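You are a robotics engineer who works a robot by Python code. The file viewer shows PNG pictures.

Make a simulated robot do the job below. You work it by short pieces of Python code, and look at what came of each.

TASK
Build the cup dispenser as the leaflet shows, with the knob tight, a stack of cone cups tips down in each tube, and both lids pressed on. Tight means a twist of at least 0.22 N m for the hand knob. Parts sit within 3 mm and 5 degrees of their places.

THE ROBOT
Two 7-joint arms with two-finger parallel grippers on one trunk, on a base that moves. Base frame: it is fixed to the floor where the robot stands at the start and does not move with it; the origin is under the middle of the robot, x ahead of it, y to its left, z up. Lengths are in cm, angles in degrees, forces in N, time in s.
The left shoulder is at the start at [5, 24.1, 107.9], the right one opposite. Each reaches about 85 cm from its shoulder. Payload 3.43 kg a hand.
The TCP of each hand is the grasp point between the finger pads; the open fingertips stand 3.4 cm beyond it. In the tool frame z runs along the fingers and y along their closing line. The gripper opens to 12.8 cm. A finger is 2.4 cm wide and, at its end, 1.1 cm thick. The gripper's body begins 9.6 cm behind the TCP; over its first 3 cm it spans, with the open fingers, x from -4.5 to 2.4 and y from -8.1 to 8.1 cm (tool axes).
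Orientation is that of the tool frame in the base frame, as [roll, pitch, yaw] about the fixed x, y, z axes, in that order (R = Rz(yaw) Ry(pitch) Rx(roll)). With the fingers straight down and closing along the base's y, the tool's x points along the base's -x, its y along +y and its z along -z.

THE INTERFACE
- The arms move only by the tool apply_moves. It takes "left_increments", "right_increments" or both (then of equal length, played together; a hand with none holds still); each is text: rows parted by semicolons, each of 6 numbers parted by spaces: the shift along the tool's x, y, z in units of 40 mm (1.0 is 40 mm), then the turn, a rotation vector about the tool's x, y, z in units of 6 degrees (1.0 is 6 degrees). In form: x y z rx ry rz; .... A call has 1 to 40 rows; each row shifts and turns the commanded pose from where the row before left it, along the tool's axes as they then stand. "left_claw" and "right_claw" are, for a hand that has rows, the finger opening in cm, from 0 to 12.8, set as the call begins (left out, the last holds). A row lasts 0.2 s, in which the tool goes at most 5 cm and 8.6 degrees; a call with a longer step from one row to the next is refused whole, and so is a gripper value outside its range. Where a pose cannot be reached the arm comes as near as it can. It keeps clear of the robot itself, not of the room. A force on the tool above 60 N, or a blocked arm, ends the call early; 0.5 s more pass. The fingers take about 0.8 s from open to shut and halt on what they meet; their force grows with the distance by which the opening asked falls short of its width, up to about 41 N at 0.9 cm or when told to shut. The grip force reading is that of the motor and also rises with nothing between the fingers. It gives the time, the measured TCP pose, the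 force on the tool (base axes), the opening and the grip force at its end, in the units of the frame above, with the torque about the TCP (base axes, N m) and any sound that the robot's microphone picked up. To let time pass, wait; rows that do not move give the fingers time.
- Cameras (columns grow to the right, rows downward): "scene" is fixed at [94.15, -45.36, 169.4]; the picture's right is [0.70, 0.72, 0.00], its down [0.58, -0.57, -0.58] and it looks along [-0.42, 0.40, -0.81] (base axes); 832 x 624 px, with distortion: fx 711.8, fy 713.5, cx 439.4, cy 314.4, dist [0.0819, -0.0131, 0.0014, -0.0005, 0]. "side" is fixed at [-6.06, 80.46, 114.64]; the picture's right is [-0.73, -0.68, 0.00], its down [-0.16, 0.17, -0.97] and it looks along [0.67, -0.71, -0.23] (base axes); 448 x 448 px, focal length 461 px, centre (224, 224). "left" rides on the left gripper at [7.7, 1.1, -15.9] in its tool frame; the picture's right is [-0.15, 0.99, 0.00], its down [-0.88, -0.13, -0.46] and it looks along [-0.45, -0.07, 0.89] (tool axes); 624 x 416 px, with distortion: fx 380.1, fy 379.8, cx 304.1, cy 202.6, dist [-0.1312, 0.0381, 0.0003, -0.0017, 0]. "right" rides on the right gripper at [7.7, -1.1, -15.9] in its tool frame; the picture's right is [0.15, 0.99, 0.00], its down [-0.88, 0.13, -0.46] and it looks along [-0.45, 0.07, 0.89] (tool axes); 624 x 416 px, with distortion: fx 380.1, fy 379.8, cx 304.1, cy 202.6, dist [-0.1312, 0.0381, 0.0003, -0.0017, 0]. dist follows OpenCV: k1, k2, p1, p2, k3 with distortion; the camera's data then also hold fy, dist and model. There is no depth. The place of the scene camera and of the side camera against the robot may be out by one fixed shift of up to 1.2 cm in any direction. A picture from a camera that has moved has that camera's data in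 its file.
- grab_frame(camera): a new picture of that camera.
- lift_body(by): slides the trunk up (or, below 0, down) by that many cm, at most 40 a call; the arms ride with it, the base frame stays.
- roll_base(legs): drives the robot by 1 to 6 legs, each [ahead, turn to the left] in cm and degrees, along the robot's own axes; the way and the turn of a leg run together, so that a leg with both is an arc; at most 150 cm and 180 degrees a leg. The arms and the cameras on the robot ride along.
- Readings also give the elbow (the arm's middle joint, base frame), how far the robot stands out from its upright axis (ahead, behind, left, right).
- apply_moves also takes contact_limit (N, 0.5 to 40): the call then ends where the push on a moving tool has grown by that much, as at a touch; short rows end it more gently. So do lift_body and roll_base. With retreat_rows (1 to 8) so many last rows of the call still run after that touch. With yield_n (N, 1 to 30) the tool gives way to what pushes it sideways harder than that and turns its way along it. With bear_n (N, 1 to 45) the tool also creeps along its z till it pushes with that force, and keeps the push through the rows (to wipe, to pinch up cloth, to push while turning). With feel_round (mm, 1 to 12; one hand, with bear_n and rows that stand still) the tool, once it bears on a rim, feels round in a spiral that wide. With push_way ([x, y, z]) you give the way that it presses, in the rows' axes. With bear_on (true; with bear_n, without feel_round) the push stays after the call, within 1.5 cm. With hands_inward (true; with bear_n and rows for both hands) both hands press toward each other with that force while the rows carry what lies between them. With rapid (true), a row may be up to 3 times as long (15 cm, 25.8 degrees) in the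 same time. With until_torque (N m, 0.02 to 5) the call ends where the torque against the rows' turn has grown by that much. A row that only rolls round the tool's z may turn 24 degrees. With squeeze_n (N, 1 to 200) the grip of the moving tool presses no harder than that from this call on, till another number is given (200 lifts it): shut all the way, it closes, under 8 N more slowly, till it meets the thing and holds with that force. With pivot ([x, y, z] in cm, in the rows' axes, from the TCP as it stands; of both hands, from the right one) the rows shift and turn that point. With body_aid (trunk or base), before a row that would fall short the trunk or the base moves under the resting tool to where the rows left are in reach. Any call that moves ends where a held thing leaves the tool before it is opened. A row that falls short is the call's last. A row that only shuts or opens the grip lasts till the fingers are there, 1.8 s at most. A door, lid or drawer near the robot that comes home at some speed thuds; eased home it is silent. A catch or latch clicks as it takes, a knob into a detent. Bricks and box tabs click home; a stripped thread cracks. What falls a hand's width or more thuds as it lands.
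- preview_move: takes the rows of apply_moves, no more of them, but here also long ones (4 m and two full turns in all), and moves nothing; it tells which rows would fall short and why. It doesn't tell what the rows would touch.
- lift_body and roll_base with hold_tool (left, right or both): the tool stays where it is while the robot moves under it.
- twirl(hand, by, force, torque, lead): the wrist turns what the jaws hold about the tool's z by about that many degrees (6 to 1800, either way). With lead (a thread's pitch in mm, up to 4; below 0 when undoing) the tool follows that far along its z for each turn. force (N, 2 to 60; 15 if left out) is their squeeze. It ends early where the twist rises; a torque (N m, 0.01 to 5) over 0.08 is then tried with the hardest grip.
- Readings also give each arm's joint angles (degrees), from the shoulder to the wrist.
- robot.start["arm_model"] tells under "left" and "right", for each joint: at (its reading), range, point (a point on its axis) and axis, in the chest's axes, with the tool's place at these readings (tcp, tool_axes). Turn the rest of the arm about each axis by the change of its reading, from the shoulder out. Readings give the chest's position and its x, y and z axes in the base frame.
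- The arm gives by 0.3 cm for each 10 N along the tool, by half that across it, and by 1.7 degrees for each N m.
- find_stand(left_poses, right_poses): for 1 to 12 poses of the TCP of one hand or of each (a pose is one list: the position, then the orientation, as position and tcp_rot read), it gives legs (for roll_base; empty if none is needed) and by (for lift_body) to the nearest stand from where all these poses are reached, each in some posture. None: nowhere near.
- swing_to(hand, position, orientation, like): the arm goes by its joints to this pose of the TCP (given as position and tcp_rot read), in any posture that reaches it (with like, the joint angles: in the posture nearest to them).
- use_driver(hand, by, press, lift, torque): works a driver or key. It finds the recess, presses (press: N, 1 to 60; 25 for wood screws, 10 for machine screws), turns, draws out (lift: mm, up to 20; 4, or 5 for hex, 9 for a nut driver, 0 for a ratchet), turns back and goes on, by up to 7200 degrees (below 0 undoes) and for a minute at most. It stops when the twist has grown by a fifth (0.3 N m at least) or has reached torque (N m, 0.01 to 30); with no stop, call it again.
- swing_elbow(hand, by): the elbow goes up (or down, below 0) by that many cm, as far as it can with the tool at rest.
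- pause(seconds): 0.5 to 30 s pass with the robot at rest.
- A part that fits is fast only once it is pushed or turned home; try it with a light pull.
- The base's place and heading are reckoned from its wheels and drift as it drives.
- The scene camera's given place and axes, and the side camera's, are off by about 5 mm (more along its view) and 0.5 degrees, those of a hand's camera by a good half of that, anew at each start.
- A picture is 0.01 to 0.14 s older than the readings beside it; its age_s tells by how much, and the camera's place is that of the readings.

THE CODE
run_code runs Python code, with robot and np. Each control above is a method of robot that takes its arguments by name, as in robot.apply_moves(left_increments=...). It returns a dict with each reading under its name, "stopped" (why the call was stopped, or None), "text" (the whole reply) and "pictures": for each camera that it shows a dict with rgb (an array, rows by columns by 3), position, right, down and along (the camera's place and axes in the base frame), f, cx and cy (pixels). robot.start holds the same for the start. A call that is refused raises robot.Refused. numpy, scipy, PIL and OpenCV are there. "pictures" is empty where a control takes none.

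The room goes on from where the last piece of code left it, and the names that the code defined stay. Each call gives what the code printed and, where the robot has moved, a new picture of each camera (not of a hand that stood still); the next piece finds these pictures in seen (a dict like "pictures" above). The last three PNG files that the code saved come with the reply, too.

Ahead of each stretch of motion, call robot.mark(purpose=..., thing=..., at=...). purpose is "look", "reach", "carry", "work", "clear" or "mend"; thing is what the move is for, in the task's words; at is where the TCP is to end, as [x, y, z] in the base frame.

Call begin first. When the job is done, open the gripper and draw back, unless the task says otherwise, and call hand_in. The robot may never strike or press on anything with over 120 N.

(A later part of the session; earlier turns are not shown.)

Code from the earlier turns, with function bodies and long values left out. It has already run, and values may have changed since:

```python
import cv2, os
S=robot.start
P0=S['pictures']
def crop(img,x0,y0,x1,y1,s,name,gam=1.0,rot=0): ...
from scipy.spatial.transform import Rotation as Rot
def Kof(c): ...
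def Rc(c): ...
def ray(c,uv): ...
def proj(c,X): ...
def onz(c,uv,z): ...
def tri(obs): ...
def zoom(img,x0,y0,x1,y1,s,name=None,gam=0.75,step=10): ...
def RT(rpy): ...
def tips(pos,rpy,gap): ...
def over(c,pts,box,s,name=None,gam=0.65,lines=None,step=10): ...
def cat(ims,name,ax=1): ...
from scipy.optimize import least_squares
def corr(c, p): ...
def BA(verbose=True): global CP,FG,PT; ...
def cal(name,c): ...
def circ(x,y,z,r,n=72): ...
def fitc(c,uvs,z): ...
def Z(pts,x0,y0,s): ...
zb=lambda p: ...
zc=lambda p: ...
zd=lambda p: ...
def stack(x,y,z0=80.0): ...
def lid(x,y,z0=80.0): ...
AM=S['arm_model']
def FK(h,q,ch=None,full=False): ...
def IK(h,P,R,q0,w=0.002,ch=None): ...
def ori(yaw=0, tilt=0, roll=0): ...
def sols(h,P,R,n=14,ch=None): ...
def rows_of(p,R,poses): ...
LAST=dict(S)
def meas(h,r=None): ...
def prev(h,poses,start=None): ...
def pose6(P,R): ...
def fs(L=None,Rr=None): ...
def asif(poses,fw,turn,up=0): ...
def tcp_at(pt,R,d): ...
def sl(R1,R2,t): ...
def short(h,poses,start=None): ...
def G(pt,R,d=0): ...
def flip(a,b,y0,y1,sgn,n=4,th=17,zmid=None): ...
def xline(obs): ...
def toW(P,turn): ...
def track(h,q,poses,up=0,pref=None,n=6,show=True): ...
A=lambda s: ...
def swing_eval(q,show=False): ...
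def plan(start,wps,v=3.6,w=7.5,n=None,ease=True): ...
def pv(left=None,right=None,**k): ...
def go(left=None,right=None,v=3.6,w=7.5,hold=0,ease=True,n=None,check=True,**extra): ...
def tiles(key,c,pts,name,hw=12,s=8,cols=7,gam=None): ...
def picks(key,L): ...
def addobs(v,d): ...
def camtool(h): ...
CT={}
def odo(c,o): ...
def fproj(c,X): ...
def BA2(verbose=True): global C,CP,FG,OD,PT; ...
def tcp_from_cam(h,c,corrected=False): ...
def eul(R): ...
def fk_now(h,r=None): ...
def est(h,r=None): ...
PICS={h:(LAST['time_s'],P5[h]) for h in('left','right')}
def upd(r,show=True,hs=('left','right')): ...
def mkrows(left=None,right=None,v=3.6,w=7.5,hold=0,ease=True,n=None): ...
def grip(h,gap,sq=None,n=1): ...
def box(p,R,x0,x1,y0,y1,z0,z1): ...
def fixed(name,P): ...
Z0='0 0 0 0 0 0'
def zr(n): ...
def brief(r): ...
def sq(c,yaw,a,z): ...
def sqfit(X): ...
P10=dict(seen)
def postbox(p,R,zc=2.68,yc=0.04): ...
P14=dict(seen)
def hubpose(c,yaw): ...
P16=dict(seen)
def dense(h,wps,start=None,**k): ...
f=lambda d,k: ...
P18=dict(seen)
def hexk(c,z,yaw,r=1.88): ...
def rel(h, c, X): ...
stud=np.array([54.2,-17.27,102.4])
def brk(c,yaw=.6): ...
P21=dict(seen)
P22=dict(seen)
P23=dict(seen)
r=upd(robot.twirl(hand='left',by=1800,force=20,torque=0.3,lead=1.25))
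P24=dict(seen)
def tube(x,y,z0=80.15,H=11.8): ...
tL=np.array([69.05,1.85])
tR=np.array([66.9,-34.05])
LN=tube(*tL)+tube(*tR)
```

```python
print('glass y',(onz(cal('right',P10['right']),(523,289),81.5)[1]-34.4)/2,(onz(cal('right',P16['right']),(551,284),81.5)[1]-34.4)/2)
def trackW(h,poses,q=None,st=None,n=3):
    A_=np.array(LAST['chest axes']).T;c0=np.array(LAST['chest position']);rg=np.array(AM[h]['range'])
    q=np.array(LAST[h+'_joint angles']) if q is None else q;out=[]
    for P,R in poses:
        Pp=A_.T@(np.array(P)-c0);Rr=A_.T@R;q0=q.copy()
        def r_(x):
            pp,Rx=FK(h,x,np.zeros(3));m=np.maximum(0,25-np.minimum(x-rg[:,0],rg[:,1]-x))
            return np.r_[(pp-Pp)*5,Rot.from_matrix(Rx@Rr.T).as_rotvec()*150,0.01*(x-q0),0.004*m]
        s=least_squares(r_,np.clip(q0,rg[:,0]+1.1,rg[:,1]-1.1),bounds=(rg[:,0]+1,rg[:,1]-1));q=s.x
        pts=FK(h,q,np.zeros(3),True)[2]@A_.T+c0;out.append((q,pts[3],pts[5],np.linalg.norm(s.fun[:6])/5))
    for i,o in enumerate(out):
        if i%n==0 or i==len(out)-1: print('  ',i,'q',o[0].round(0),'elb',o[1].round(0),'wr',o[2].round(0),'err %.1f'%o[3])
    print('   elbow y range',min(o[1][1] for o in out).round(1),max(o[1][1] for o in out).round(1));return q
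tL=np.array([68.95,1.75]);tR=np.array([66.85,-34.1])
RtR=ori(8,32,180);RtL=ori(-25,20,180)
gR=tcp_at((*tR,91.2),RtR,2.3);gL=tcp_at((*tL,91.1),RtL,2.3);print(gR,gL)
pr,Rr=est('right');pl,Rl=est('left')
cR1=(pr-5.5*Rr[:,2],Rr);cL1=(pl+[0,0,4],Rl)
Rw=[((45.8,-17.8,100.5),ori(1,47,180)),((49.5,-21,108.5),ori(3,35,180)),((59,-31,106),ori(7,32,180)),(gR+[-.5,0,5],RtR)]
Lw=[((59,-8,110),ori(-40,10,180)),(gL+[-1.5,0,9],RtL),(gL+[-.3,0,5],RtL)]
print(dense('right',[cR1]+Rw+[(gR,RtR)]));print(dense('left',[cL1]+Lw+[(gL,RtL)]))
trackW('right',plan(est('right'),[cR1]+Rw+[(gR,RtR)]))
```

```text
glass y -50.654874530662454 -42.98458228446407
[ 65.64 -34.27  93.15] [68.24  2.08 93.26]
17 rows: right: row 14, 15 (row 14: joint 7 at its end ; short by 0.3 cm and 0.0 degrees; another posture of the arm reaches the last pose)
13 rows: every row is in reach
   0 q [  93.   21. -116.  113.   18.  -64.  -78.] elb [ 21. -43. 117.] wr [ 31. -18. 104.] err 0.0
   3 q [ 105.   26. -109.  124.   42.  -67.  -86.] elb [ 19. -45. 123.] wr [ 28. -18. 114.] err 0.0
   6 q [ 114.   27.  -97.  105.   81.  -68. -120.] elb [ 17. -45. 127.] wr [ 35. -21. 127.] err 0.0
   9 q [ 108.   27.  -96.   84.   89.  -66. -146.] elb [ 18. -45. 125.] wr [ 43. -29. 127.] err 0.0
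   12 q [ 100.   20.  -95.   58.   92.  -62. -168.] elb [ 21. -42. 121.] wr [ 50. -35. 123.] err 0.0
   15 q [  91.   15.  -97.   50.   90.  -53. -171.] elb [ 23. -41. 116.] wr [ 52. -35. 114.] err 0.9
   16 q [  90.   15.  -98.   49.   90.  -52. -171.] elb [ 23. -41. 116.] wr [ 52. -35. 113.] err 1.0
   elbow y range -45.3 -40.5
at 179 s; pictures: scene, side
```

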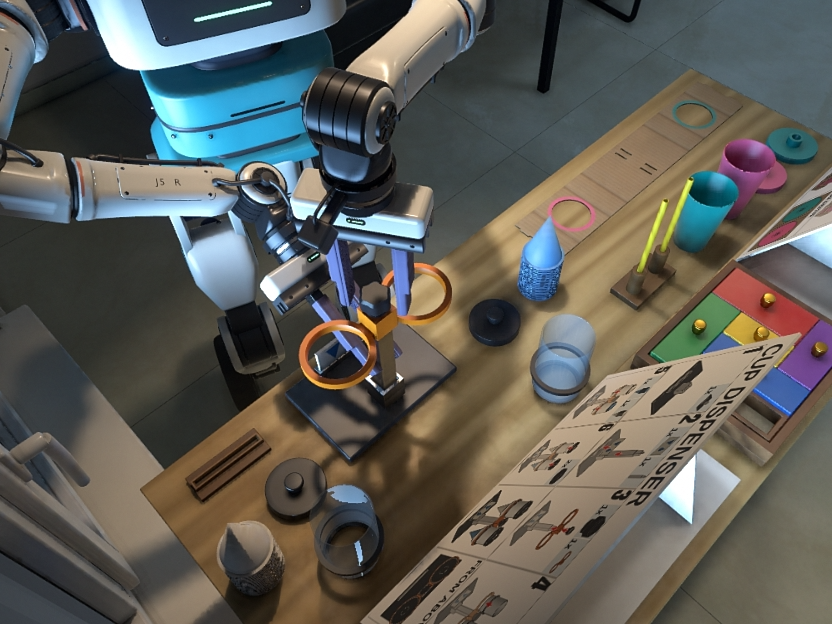

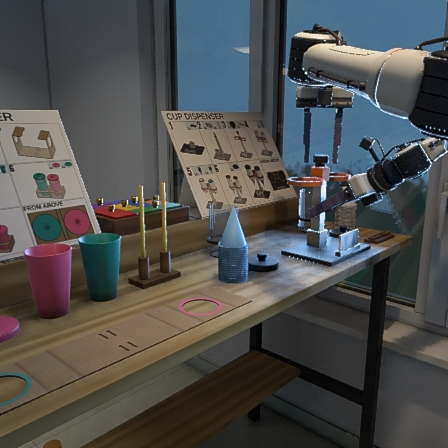

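```python
RtR=ori(1,30,180);gR=tcp_at((*tR,91.2),RtR,2.3)
Rw=[((45.8,-17.8,100.5),ori(1,47,180)),((49.5,-21,108.5),ori(1,35,180)),((59,-31,106),RtR),(gR+[-.5,0,4.5],RtR)]
Lw=[((59,-8,110),ori(-40,10,180)),(gL+[-1.5,0,9],RtL),(gL+[-.3,0,4.5],RtL)]
t=dense('right',[cR1]+Rw+[(gR,RtR),(gR+[-3,0,20],RtR)]);print(t)
if 'every row' in t:
    robot.mark(purpose='clear',thing='hand knob and post',at=list(cL1[0]))
    dl=Rl.T@np.array([0,0,4.5])/4;dr=np.array([0,0,-5.5])/4
    r=upd(robot.apply_moves(left_increments='; '.join([f(dl,.15),f(dl,.25),f(dl,.3),f(dl,.3)]),right_increments='; '.join([Z0,Z0,f(dr,.35),f(dr,.65)]),right_claw=4.6))
    robot.mark(purpose='reach',thing='tubes',at=list(gR))
    r=go(left=Lw,right=Rw,left_claw=8.8,right_claw=8.8)
```

```text
22 rows: every row is in reach
t 179.8 stopped: None
  left [54.16, -17.13, 110.11] [-179.8, 0.4, -56.6] F [0.0, -0.8, -0.6] T [-0.03, -0.04, 0.0] gap 5.5 gf 0.1 
    q [107.2, -3.1, -85.7, 38.2, -81.9, 105.9, 6.4] elb [39.33, 7.43, 125.46]
  right [47.48, -17.37, 94.67] [179.8, -58.1, 0.6] F [0.9, 0.1, -0.2] T [-0.06, 0.04, 0.0] gap 4.56 gf 0.1 
    q [95.8, 23.7, -114.3, 122.1, 20.0, -69.2, -77.2] elb [19.93, -44.74, 118.29]
t 183.0 stopped: None
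  left [67.89, 2.09, 98.01] [-179.9, -20.1, -24.8] F [-0.6, -1.3, 0.1] T [-0.01, -0.03, 0.03] gap 8.81 gf 0.0 
    q [94.1, 39.7, -88.8, 77.1, -98.7, 77.5, 33.3] elb [42.53, 29.73, 117.94]
  right [65.19, -34.25, 97.72] [180.0, -30.2, 1.2] F [-0.6, 0.0, -0.6] T [-0.02, 0.0, 0.01] gap 8.78 gf 0.1 
    q [95.6, 12.2, -98.8, 45.5, 92.5, -58.8, -166.5] elb [23.31, -39.15, 118.44]
at 183 s; pictures: scene, right, left, side
```

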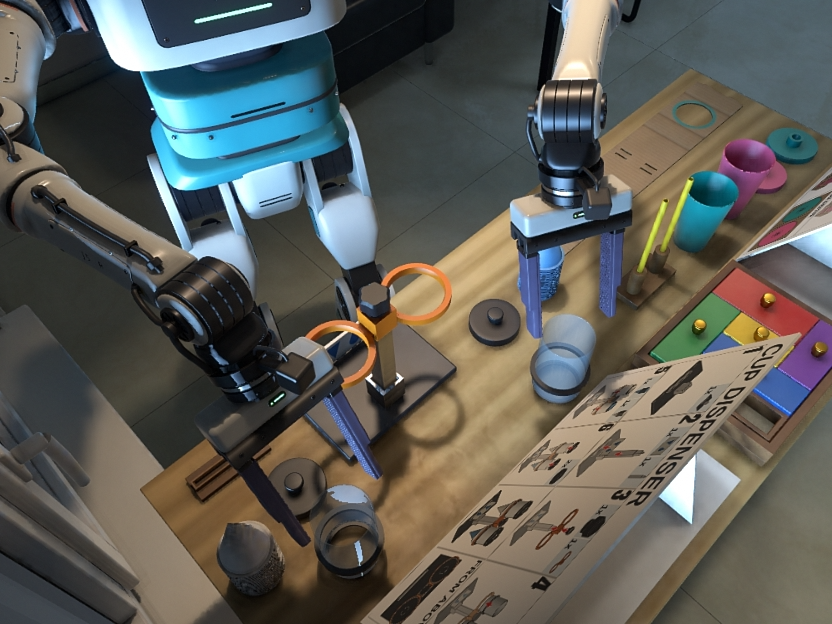

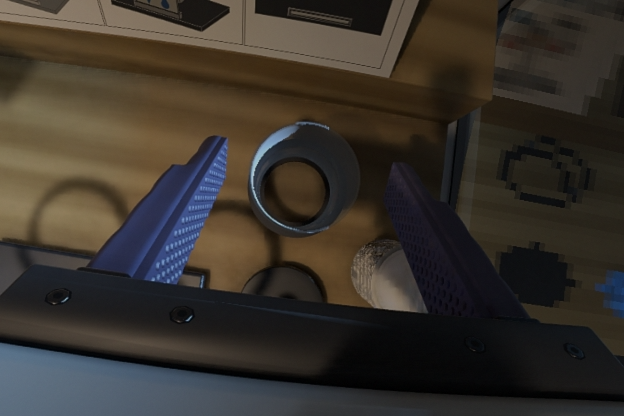

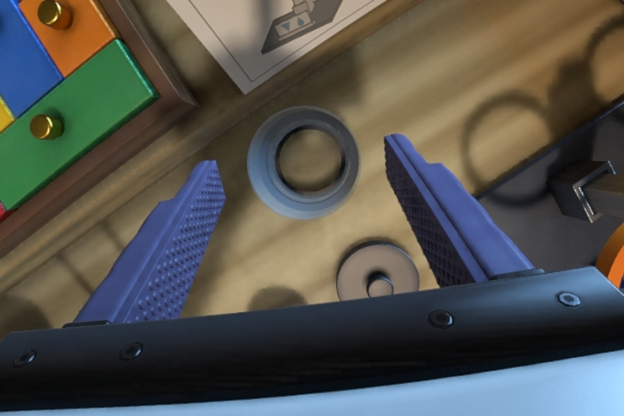

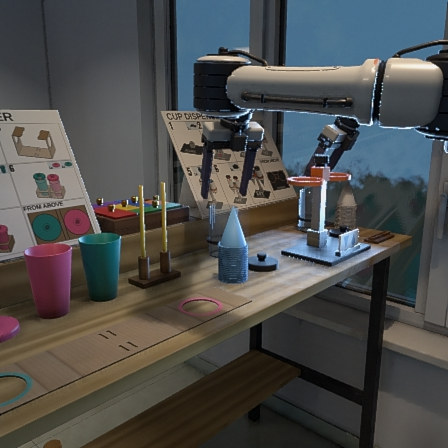

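```python
P25=dict(seen);S25=dict(LAST)
def calE(h,c):
    # hand camera placed at the best estimate of the hand
    p,R=est(h);k=corr(CT[h],CP[h]);d=dict(c);d['position']=p+R@k['position'];d['right'],d['down'],d['along']=Rc(k)@R.T;return d
def tube(x,y,z0=80.15,H=11.85): return [circ(x,y,z0+H,3.5),circ(x,y,z0+.3,2.85)]
cL=calE('left',P25['left']);cR=calE('right',P25['right'])
cat([over(cL,None,(238,96,370,230),6,None,0.6,tube(*tL)),over(cR,None,(238,112,370,246),6,None,0.5,tube(*tR))],'a.png')
```

```text
at 183 s; pictures: a.png
```

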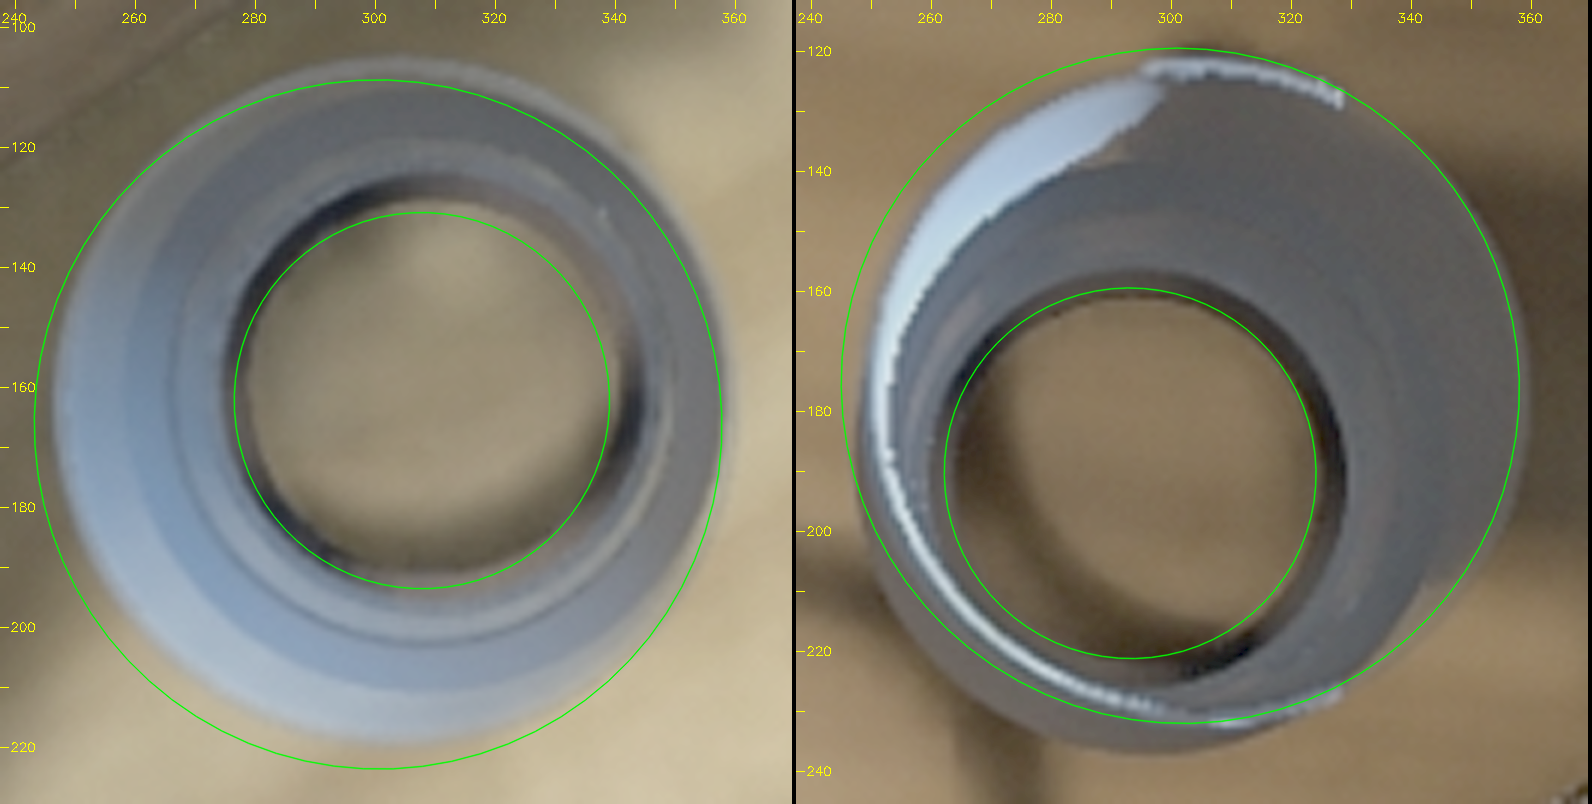

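```python
aL=fitc(cL,[(246.3,162),(359,162),(302.7,104.8),(302.7,219.3)],92.0);aR=fitc(cR,[(249.5,176.7),(360,176.7),(304.7,120.8),(304.7,232.5)],92.0);print(aL,aR)
tL2=.8*aL[:2]+.2*tL;tR2=.8*aR[:2]+.2*tR
gR=tcp_at((*tR2,91.2),RtR,2.3);gL=tcp_at((*tL2,91.0),RtL,2.3)
r=go(left=[(gL+[0,0,2],RtL),(gL,RtL)],right=[(gR+[0,0,2],RtR),(gR,RtR)],v=1.5)
P26={h:robot.grab_frame(camera=h)['pictures'][h] for h in('left','right')}
for h in P26:PICS[h]=(LAST['time_s'],P26[h])
print(est('left')[0]-gL,est('right')[0]-gR)
cL=calE('left',P26['left']);cR=calE('right',P26['right'])
cat([over(cL,None,(215,95,385,265),5,None,0.6,tube(*tL2)),over(cR,None,(225,100,395,270),5,None,0.5,tube(*tR2))],'a.png')
```

```text
[69.09  1.5  92.    3.46  0.02] [ 66.83 -34.31  92.     3.45   0.02]
t 184.6 stopped: None
  left [68.34, 1.87, 92.99] [-180.0, -20.1, -24.8] F [0.9, -0.2, -0.5] T [-0.01, 0.05, 0.02] gap 8.81 gf 0.2 
    q [89.2, 39.2, -90.2, 75.9, -101.4, 72.3, 33.6] elb [42.94, 29.13, 115.87]
  right [65.79, -34.29, 93.08] [179.6, -29.9, 0.9] F [0.1, 0.1, -0.4] T [0.04, 0.0, 0.0] gap 8.78 gf 0.0 
    q [91.3, 9.7, -100.8, 41.3, 92.2, -54.8, -167.5] elb [24.45, -38.36, 116.47]
[-0.02  0.02 -0.15] [ 0.12  0.02 -0.14]
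at 185 s; pictures: scene, right, left, side, a.png
```

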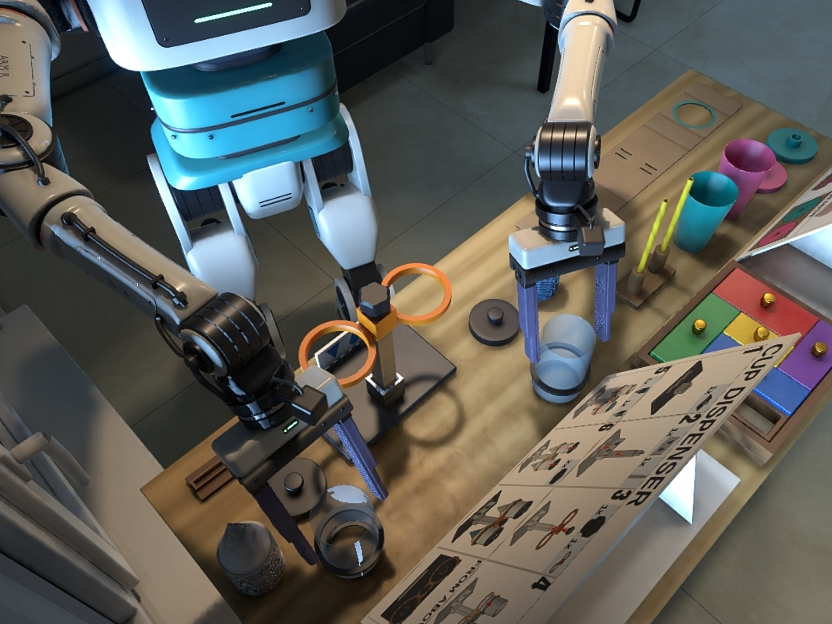

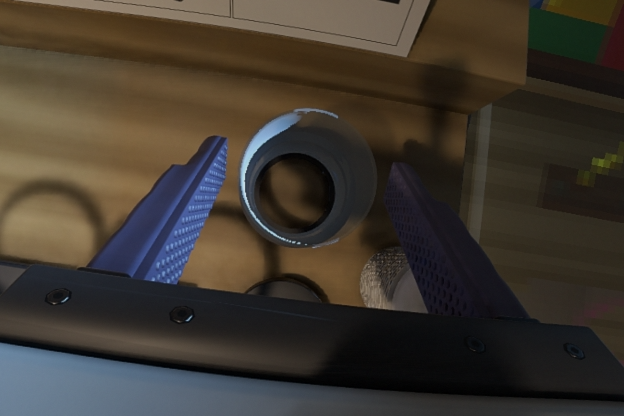

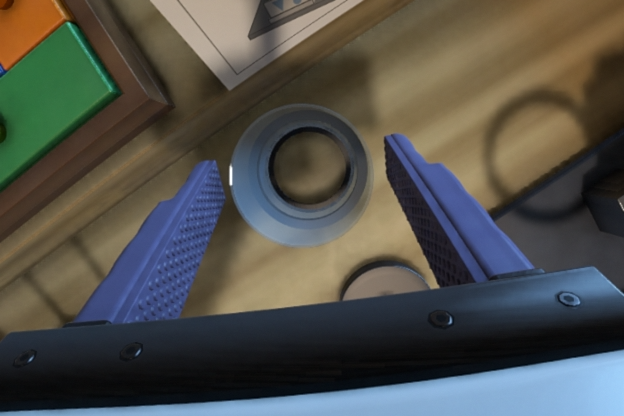

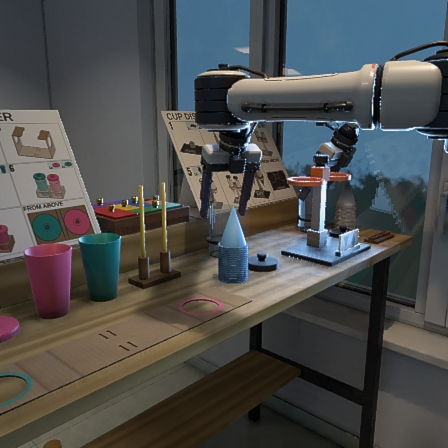

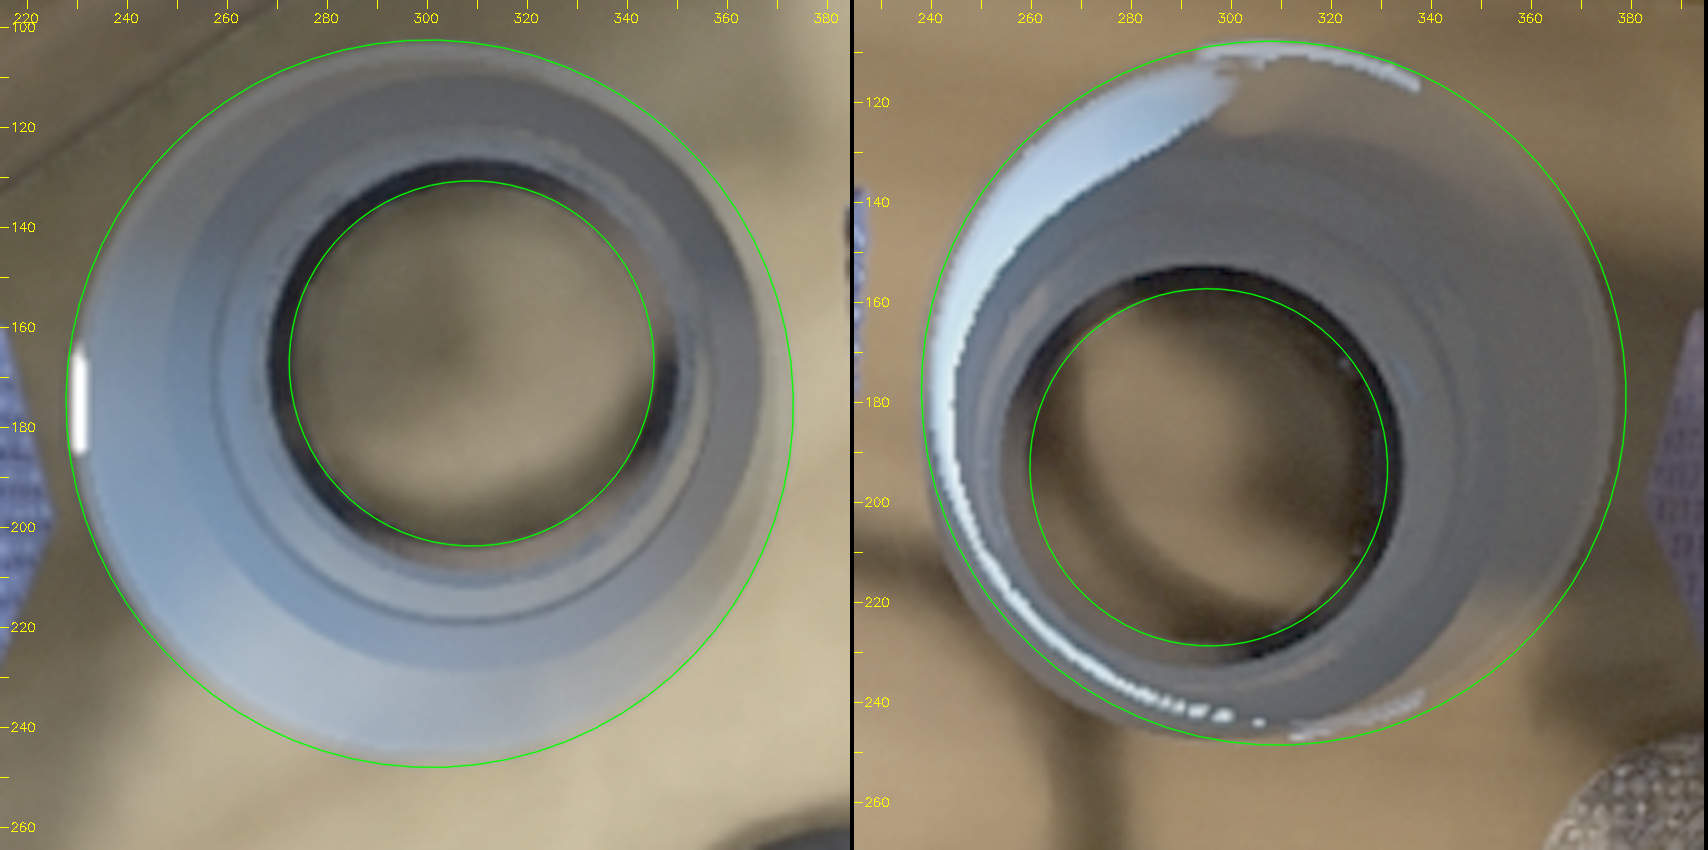

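```python
r=upd(robot.apply_moves(left_increments=zr(2),right_increments=zr(2),left_claw=0,right_claw=0,squeeze_n=20))
def snap(hs=('left','right','scene','side')):
    P={h:robot.grab_frame(camera=h)['pictures'][h] for h in hs}
    for h in P:PICS[h]=(LAST['time_s'],P[h])
    return P
P27=snap();S27=dict(LAST);G27={h:est(h) for h in('left','right')};C27={h:calE(h,P27[h]) for h in('left','right')}
from scipy.ndimage import map_coordinates
def edgefit(c,c0,z,radii,ang=(0,360),win=2.5,chan=None,n=90,free_r=False,thr=4):
    im=c['rgb'].astype(float);im=cv2.GaussianBlur(im,(0,0),0.6);cen=np.array(c0[:2],float);dr=0
    for it in range(3):
        A=[];b=[]
        for rr,an in zip(radii,ang if isinstance(ang,list) else [ang]*len(radii)):
            for t in np.radians(np.linspace(*an,n)):
                u=np.array([np.cos(t),np.sin(t)]);X=lambda s:np.c_[cen+np.outer(rr+dr+s,u),np.full(len(s),z)]
                px=np.linalg.norm(np.diff(fproj(c,X(np.array([0,.1]))),axis=0))*10
                s=np.linspace(-win,win,41)/px;uv=fproj(c,X(s))
                v=np.stack([map_coordinates(im[...,k],[uv[:,1],uv[:,0]],order=1,mode='nearest') for k in range(3)],1)
                if chan is not None:v=(v@np.array(chan))[:,None]
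                g=np.linalg.norm(np.gradient(v,axis=0),axis=1)*40/(2*win);k=g.argmax()
                if 3<k<37 and g[k]>thr:
                    w=np.maximum(g-0.8*g[k],0);A.append([u[0],u[1],1.*free_r]);b.append((w*s).sum()/w.sum())
        A=np.array(A);b=np.array(b);sol=least_squares(lambda x:np.r_[A@x-b,x[2]*1e-3],np.zeros(3),loss='soft_l1',f_scale=.03);cen=cen+sol.x[:2];dr+=sol.x[2]*free_r
    return np.r_[cen,dr,np.median(abs(sol.fun)),len(b)]
# far outer edge and near inner edge are top edges as the scene camera sees them
for P in(P18,P24,P25):
    cs=fixed('scene',P)
    print([edgefit(cs,c0,98.95,[4.44,3.62],[(60,210),(-110,20)],chan=[1,-.3,-.7]).round(2).tolist() for c0 in((54.08,-11.02),(54.22,-23.48))])
cat([zoom(P27['left']['rgb'],215,95,385,265,5,None,0.6),zoom(P27['right']['rgb'],225,100,395,270,5,None,0.5)],'a.png')
for h,t in(('left',tL2),('right',tR2)):
    print(h,edgefit(C27[h],t,92.0,[3.46],win=4,free_r=True,thr=1.5),edgefit(C27[h],t,80.45,[3.2],win=2.5,free_r=True,thr=1.5),G27[h][0])
```

```text
t 186.2 stopped: None
  left [68.34, 1.86, 93.01] [-180.0, -20.1, -24.8] F [0.1, -0.2, -0.5] T [0.04, -0.02, 0.0] gap 6.9 gf 19.9 
    q [89.2, 39.2, -90.2, 75.9, -101.4, 72.2, 33.6] elb [42.94, 29.13, 115.87]
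  right [65.9, -34.26, 93.06] [180.0, -29.6, 0.7] F [-0.5, 0.7, 0.8] T [-0.02, -0.01, -0.01] gap 6.92 gf 20.0 
    q [91.2, 9.4, -100.4, 40.5, 92.6, -55.2, -168.2] elb [24.23, -37.96, 116.25]
[[54.17, -11.14, 0.0, 0.02, 180.0], [54.27, -23.48, 0.0, 0.02, 178.0]]
[[54.18, -11.14, 0.0, 0.04, 94.0], [54.26, -23.45, 0.0, 0.03, 175.0]]
[[54.15, -11.17, 0.0, 0.02, 177.0], [54.27, -23.47, 0.0, 0.03, 138.0]]
left [69.05  1.51 -0.    0.02 79.  ] [69.03  1.54  0.02  0.01 84.  ] [68.34  1.88 93.03]
right [ 66.92 -34.32  -0.11   0.03  81.  ] [ 66.87 -34.18   0.02   0.01  90.  ] [ 65.86 -34.23  93.08]
at 186 s; pictures: scene, right, left, side, a.png
```

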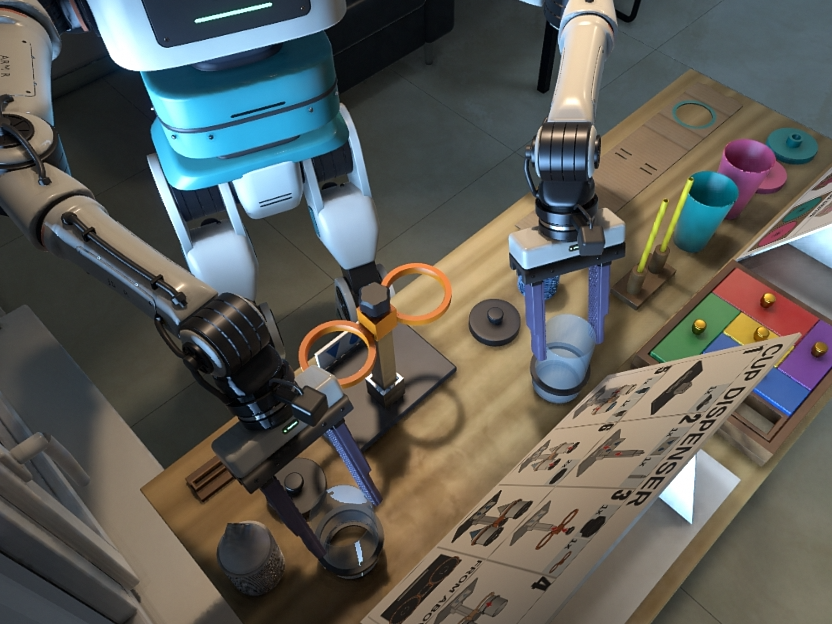

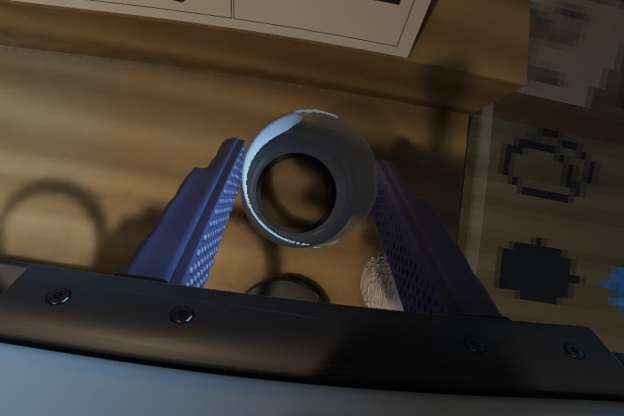

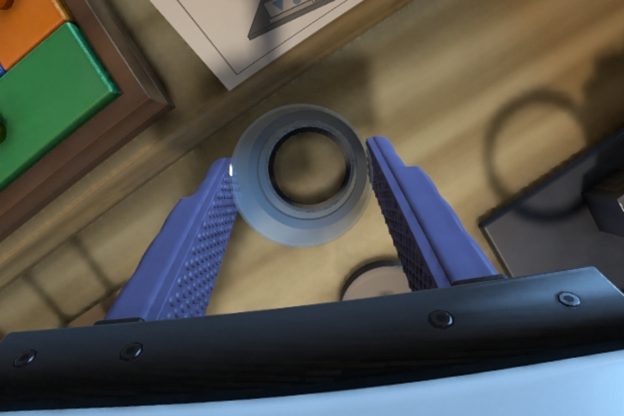

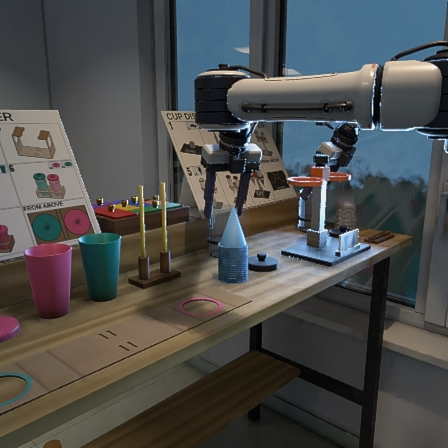

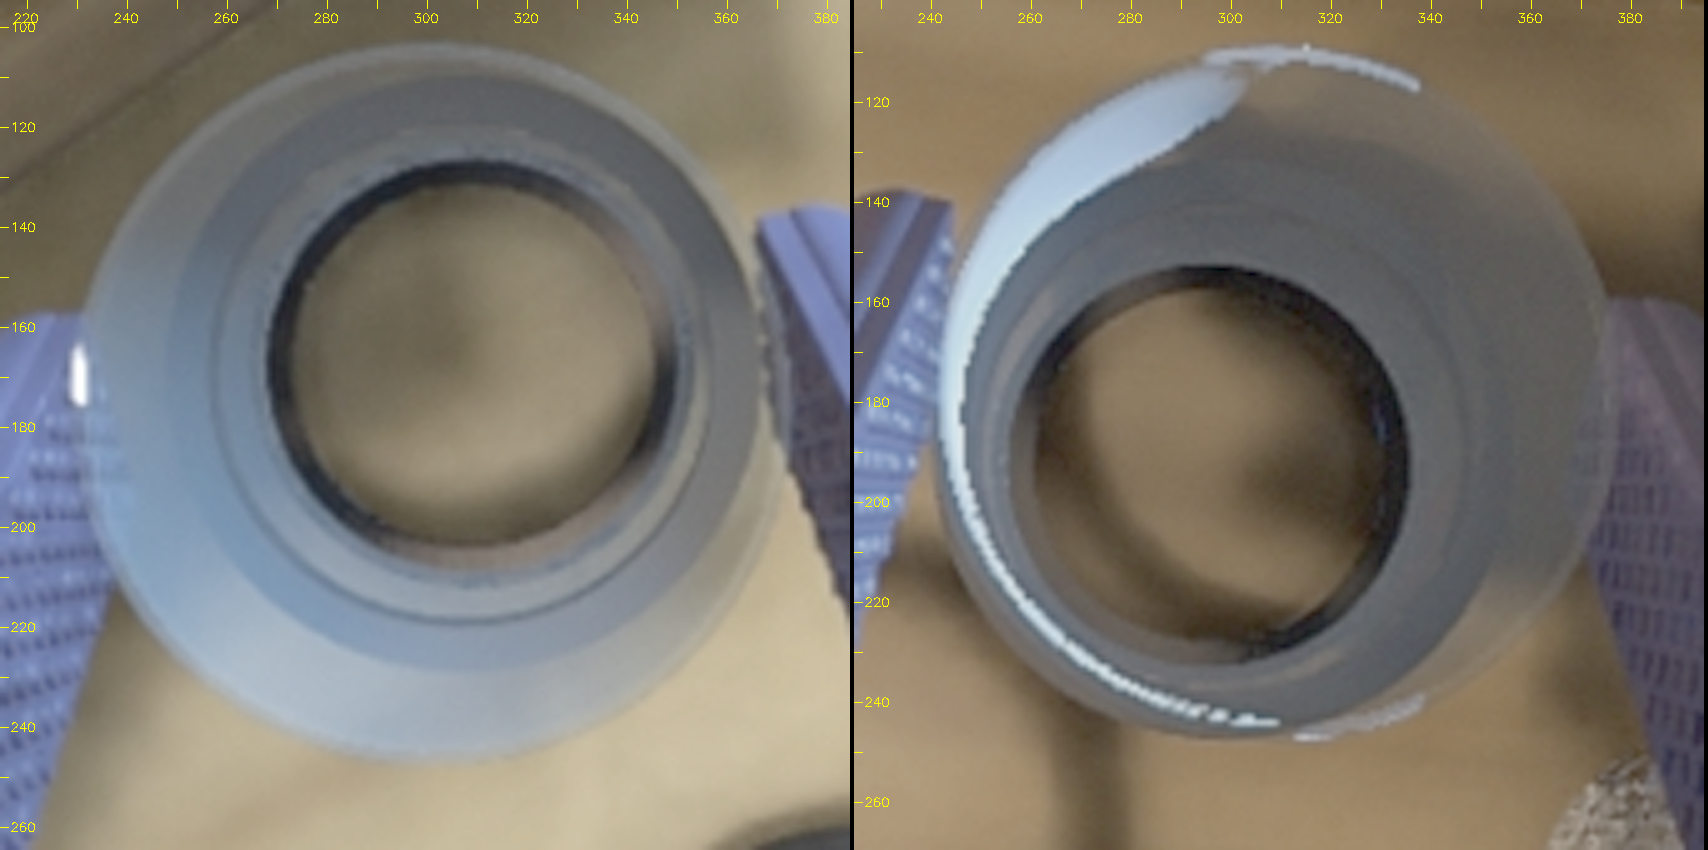

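```python
ringL=np.array([54.16,-11.15]);ringR=np.array([54.27,-23.47])
botT={'left':G27['left'][1].T@(np.array([69.04,1.53,80.15])-G27['left'][0]),'right':G27['right'][1].T@(np.array([66.88,-34.22,80.15])-G27['right'][0])}
def held(h,c,dyaw=0,G=None,T=None):
    G=G or G27;T=T or botT
    R=Rot.from_euler('z',dyaw,degrees=True).as_matrix()@G[h][1];return (np.array(c,float)-R@T[h],R)
wp=[held('right',(66.3,-34,86)),held('right',(63.5,-33,98.5),-3),held('right',(58,-27,102),-5),held('right',(*ringR,100.7),-6),held('right',(*ringR,99.7),-6)]
robot.mark(purpose='carry',thing='right tube',at=list(held('right',(*ringR,95.55),-6)[0]))
r=go(right=wp,v=3)
```

```text
t 189.5 stopped: None
  right [53.16, -23.56, 112.72] [-179.8, -29.6, -5.3] F [-0.4, 0.0, -0.4] T [-0.01, 0.01, 0.0] gap 6.92 gf 19.9 
    q [118.2, 19.4, -98.5, 83.1, 94.0, -74.7, -130.0] elb [18.58, -41.11, 130.19]
at 189 s; pictures: scene, right, side
```

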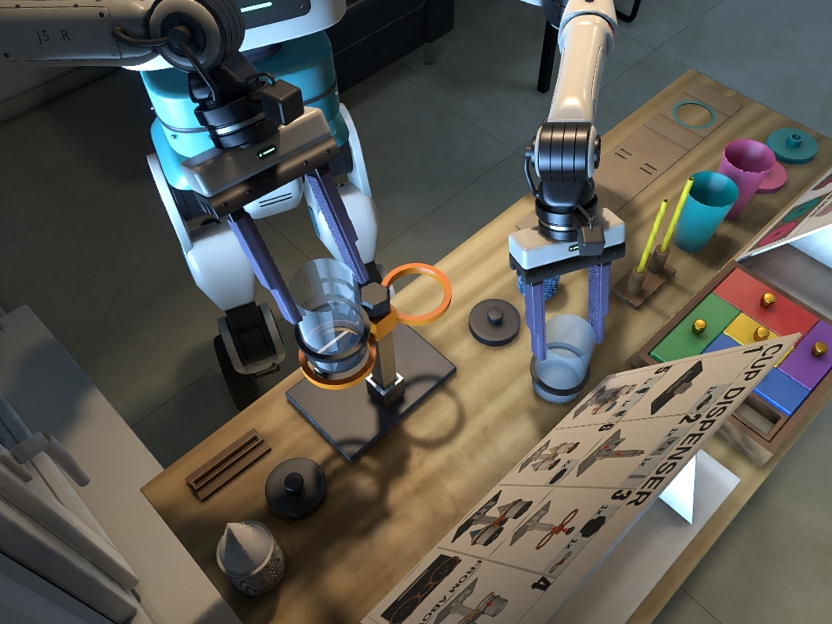

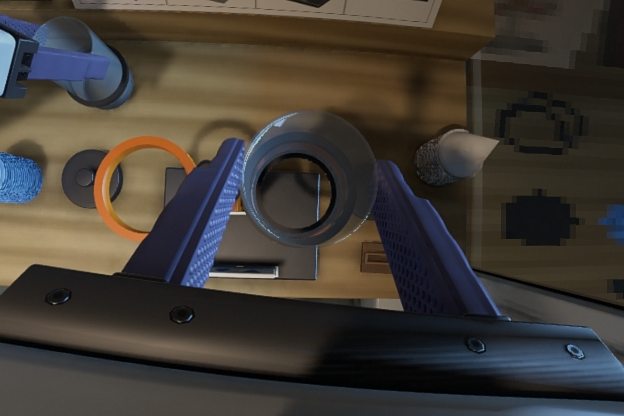

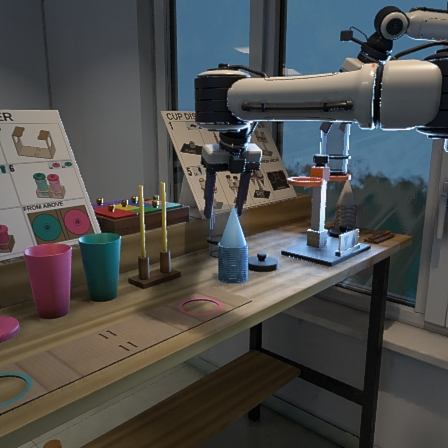

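```python
P28=dict(seen);S28=dict(LAST)
cR=calE('right',P28['right']);p,R=est('right');b=p+R@botT['right'];print('bottom by pose',b)
fb=edgefit(cR,b,b[2]+.3,[3.22],win=3,thr=1.5);print('bottom in hand cam',fb)
fr=edgefit(cR,ringL,98.95,[4.44,3.62],[(-40,130),(-40,30)],win=5,chan=[1,-.3,-.7]);print('ringL in hand cam',fr,'-> ringR',fr[:2]+ringR-ringL)
def tubeL(b,H=11.85): return [circ(b[0],b[1],b[2],3.47),circ(b[0],b[1],b[2]+H,3.47),circ(b[0],b[1],b[2]+3.9,4.1),circ(b[0],b[1],b[2]+3.4,4.1)]
LN=tubeL(b)+[circ(*ringR,98.95,3.62),circ(*ringL,98.95,3.62),circ(*ringL,98.95,4.44)]
over(cR,None,(85,105,385,255),5,'a.png',0.55,LN)
cat([over(fixed('scene',P28),None,(288,250,385,395),7,None,0.6,LN),zoom(P28['scene']['rgb'],288,250,385,395,7,None,0.6)],'b.png')
```

```text
bottom by pose [ 54.14 -23.5   99.73]
bottom in hand cam [ 54.12 -23.45   0.     0.01  80.  ]
ringL in hand cam [ 53.85 -11.24   0.     0.04 180.  ] -> ringR [ 53.96 -23.56]
at 189 s; pictures: a.png, b.png
```

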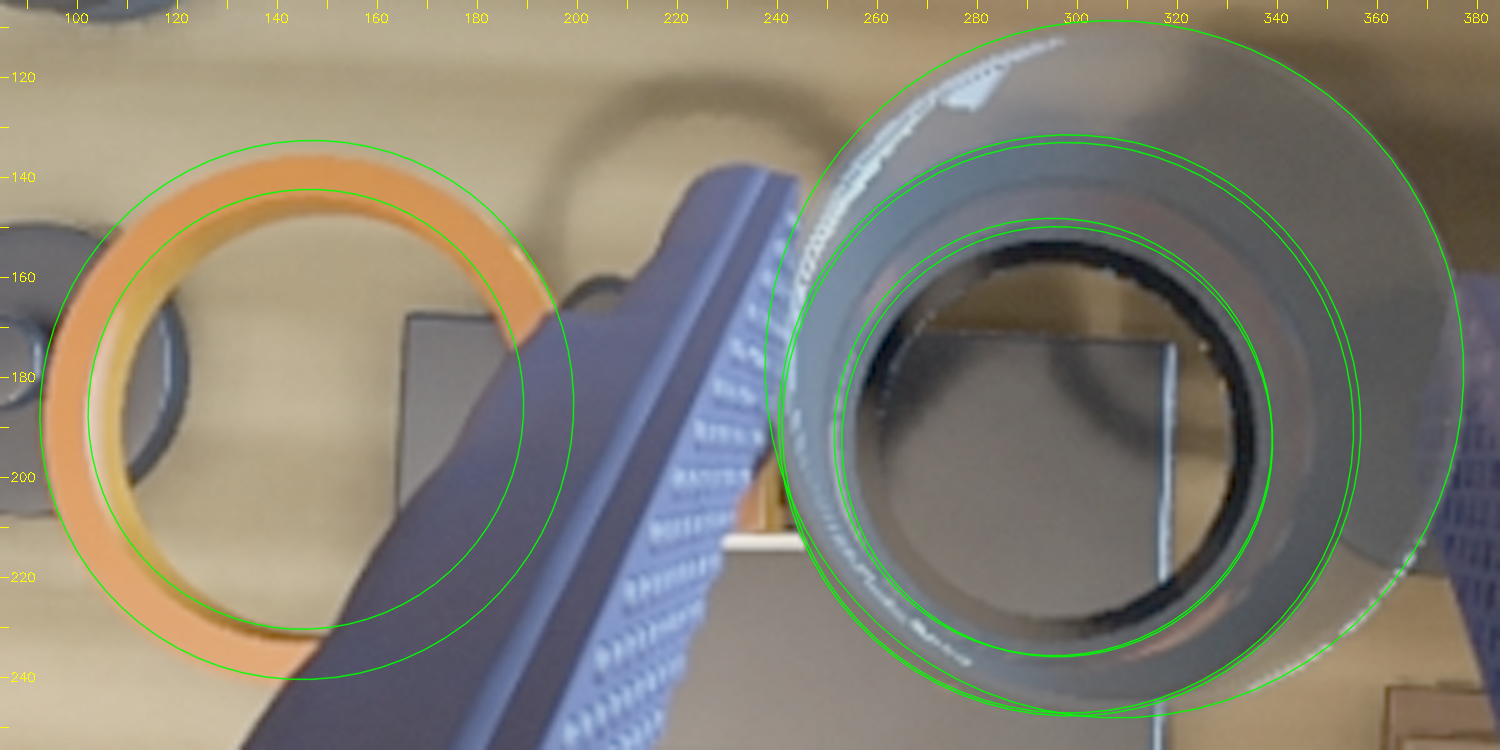

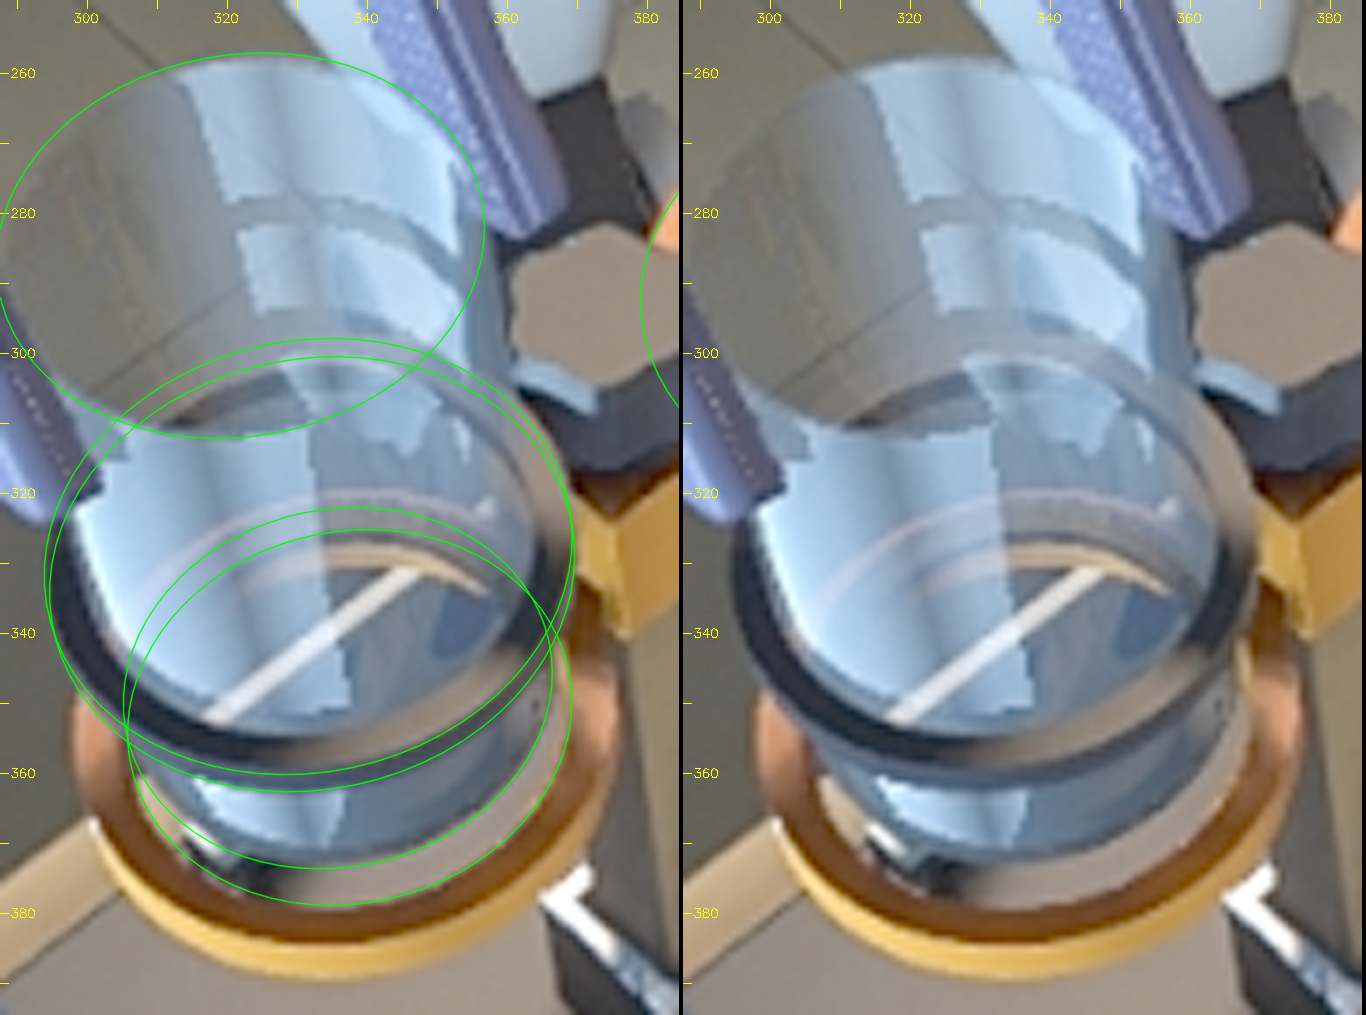

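```python
def pnp(c,pts,sp=0.15,sr=0.2):
    X=np.array([p for p,_ in pts],float);uv=np.array([u for _,u in pts],float)
    s=least_squares(lambda x:np.r_[(fproj(corr(c,x),X)-uv).ravel()/0.6,x[:3]/sr,x[3:]/sp],np.zeros(6),loss='soft_l1',f_scale=2)
    k=corr(c,s.x);print('pnp',s.x.round(2),'res',(fproj(k,X)-uv).round(1).tolist());return k
tiles('R28',cR,{k:PT[k] for k in('pB','pC','pD','lidL','wtip','rD','rC')},'a.png')
LN=tubeL(b)+[circ(*ringR,98.95,4.44),circ(*ringL,98.95,4.44),circ(*ringL,97.95,4.44),circ(*ringR,97.95,4.44)]
cat([over(fixed('side',P28),None,(280,110,355,195),10,None,0.7,LN),zoom(P28['side']['rgb'],280,110,355,195,10,None,0.7)],'b.png')
```

```text
at 189 s; pictures: a.png, b.png
```

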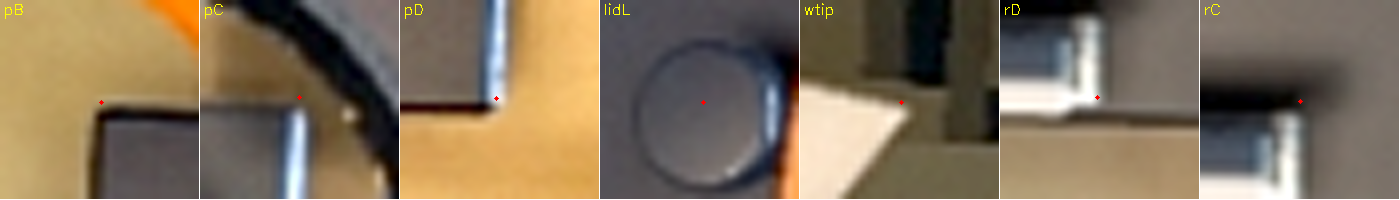

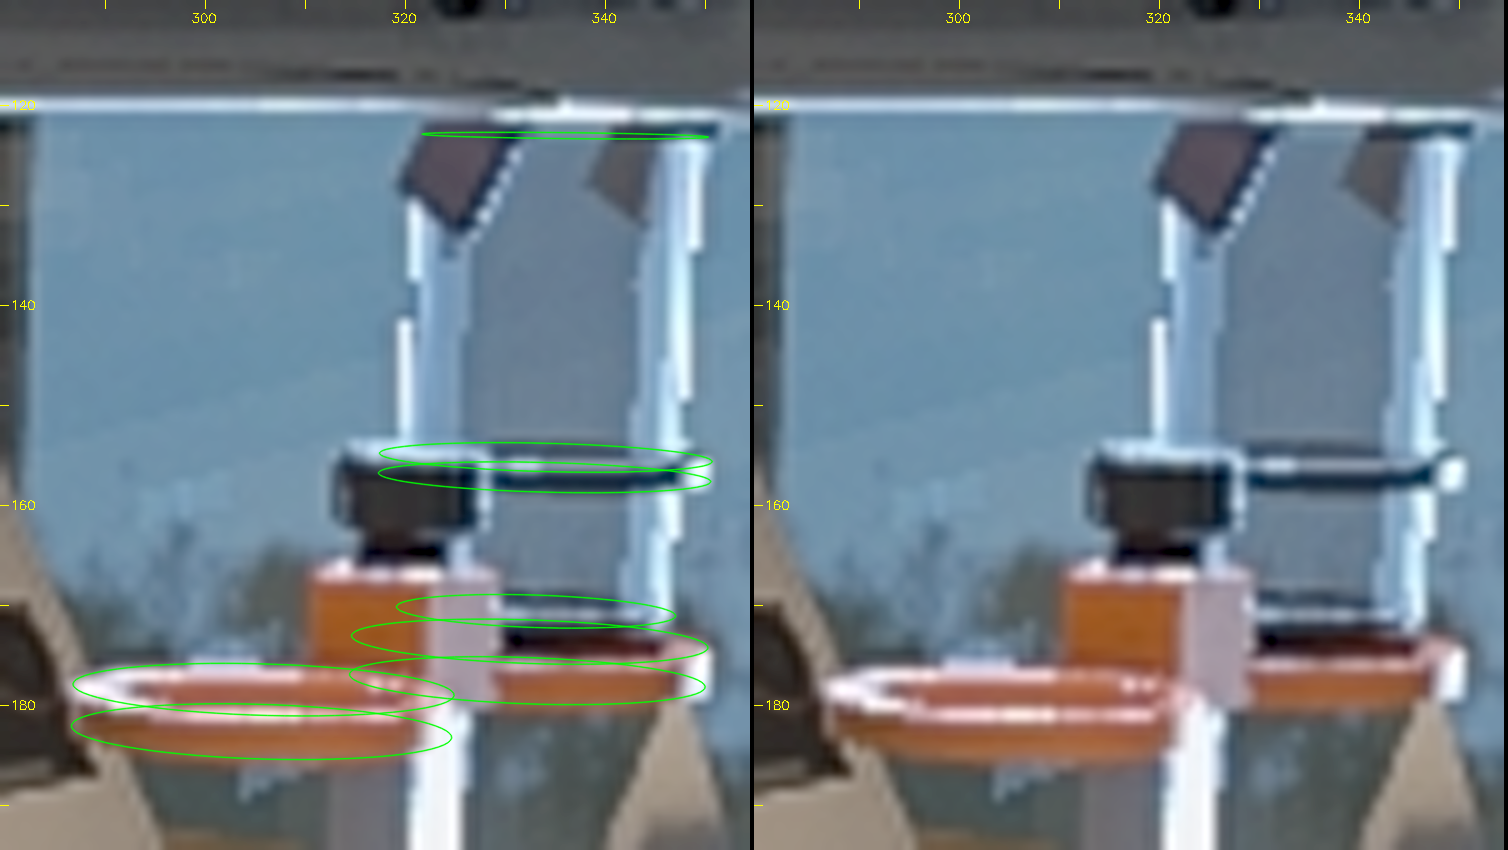

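```python
p,R=est('right')
r=go(right=[(p+[-.02,0.02,-.6],R),(p+[-.02,0.02,-4.9],R)],v=0.5,ease=False,contact_limit=6)
brief(r);p,R=est('right');print(p,p+R@botT['right'])
```

```text
t 192.1 stopped: stopped in row 10 (right hand): the force on the tool changed by as much as was asked; the commanded pose now lies on the row's line, as far along as the tool got
  right [53.18, -23.43, 108.53] [179.9, -29.7, -5.1] F [-0.2, -0.5, 0.3] T [-0.17, 0.0, -0.02] gap 6.92 gf 19.2 
    q [115.2, 20.3, -101.2, 87.3, 90.0, -70.7, -126.2] elb [18.73, -41.79, 128.82]
['time_s: 192.1', "right joints allow a turn about the tool's z of: [300.0, -40.0]", "stopped in row 10 (right hand): the force on the tool changed by as much as was asked; the commanded pose now lies on the row's line, as far along as the tool got"]
[ 53.15 -23.44 108.49] [ 54.18 -23.54  95.55]
at 192 s; pictures: scene, right, side
```

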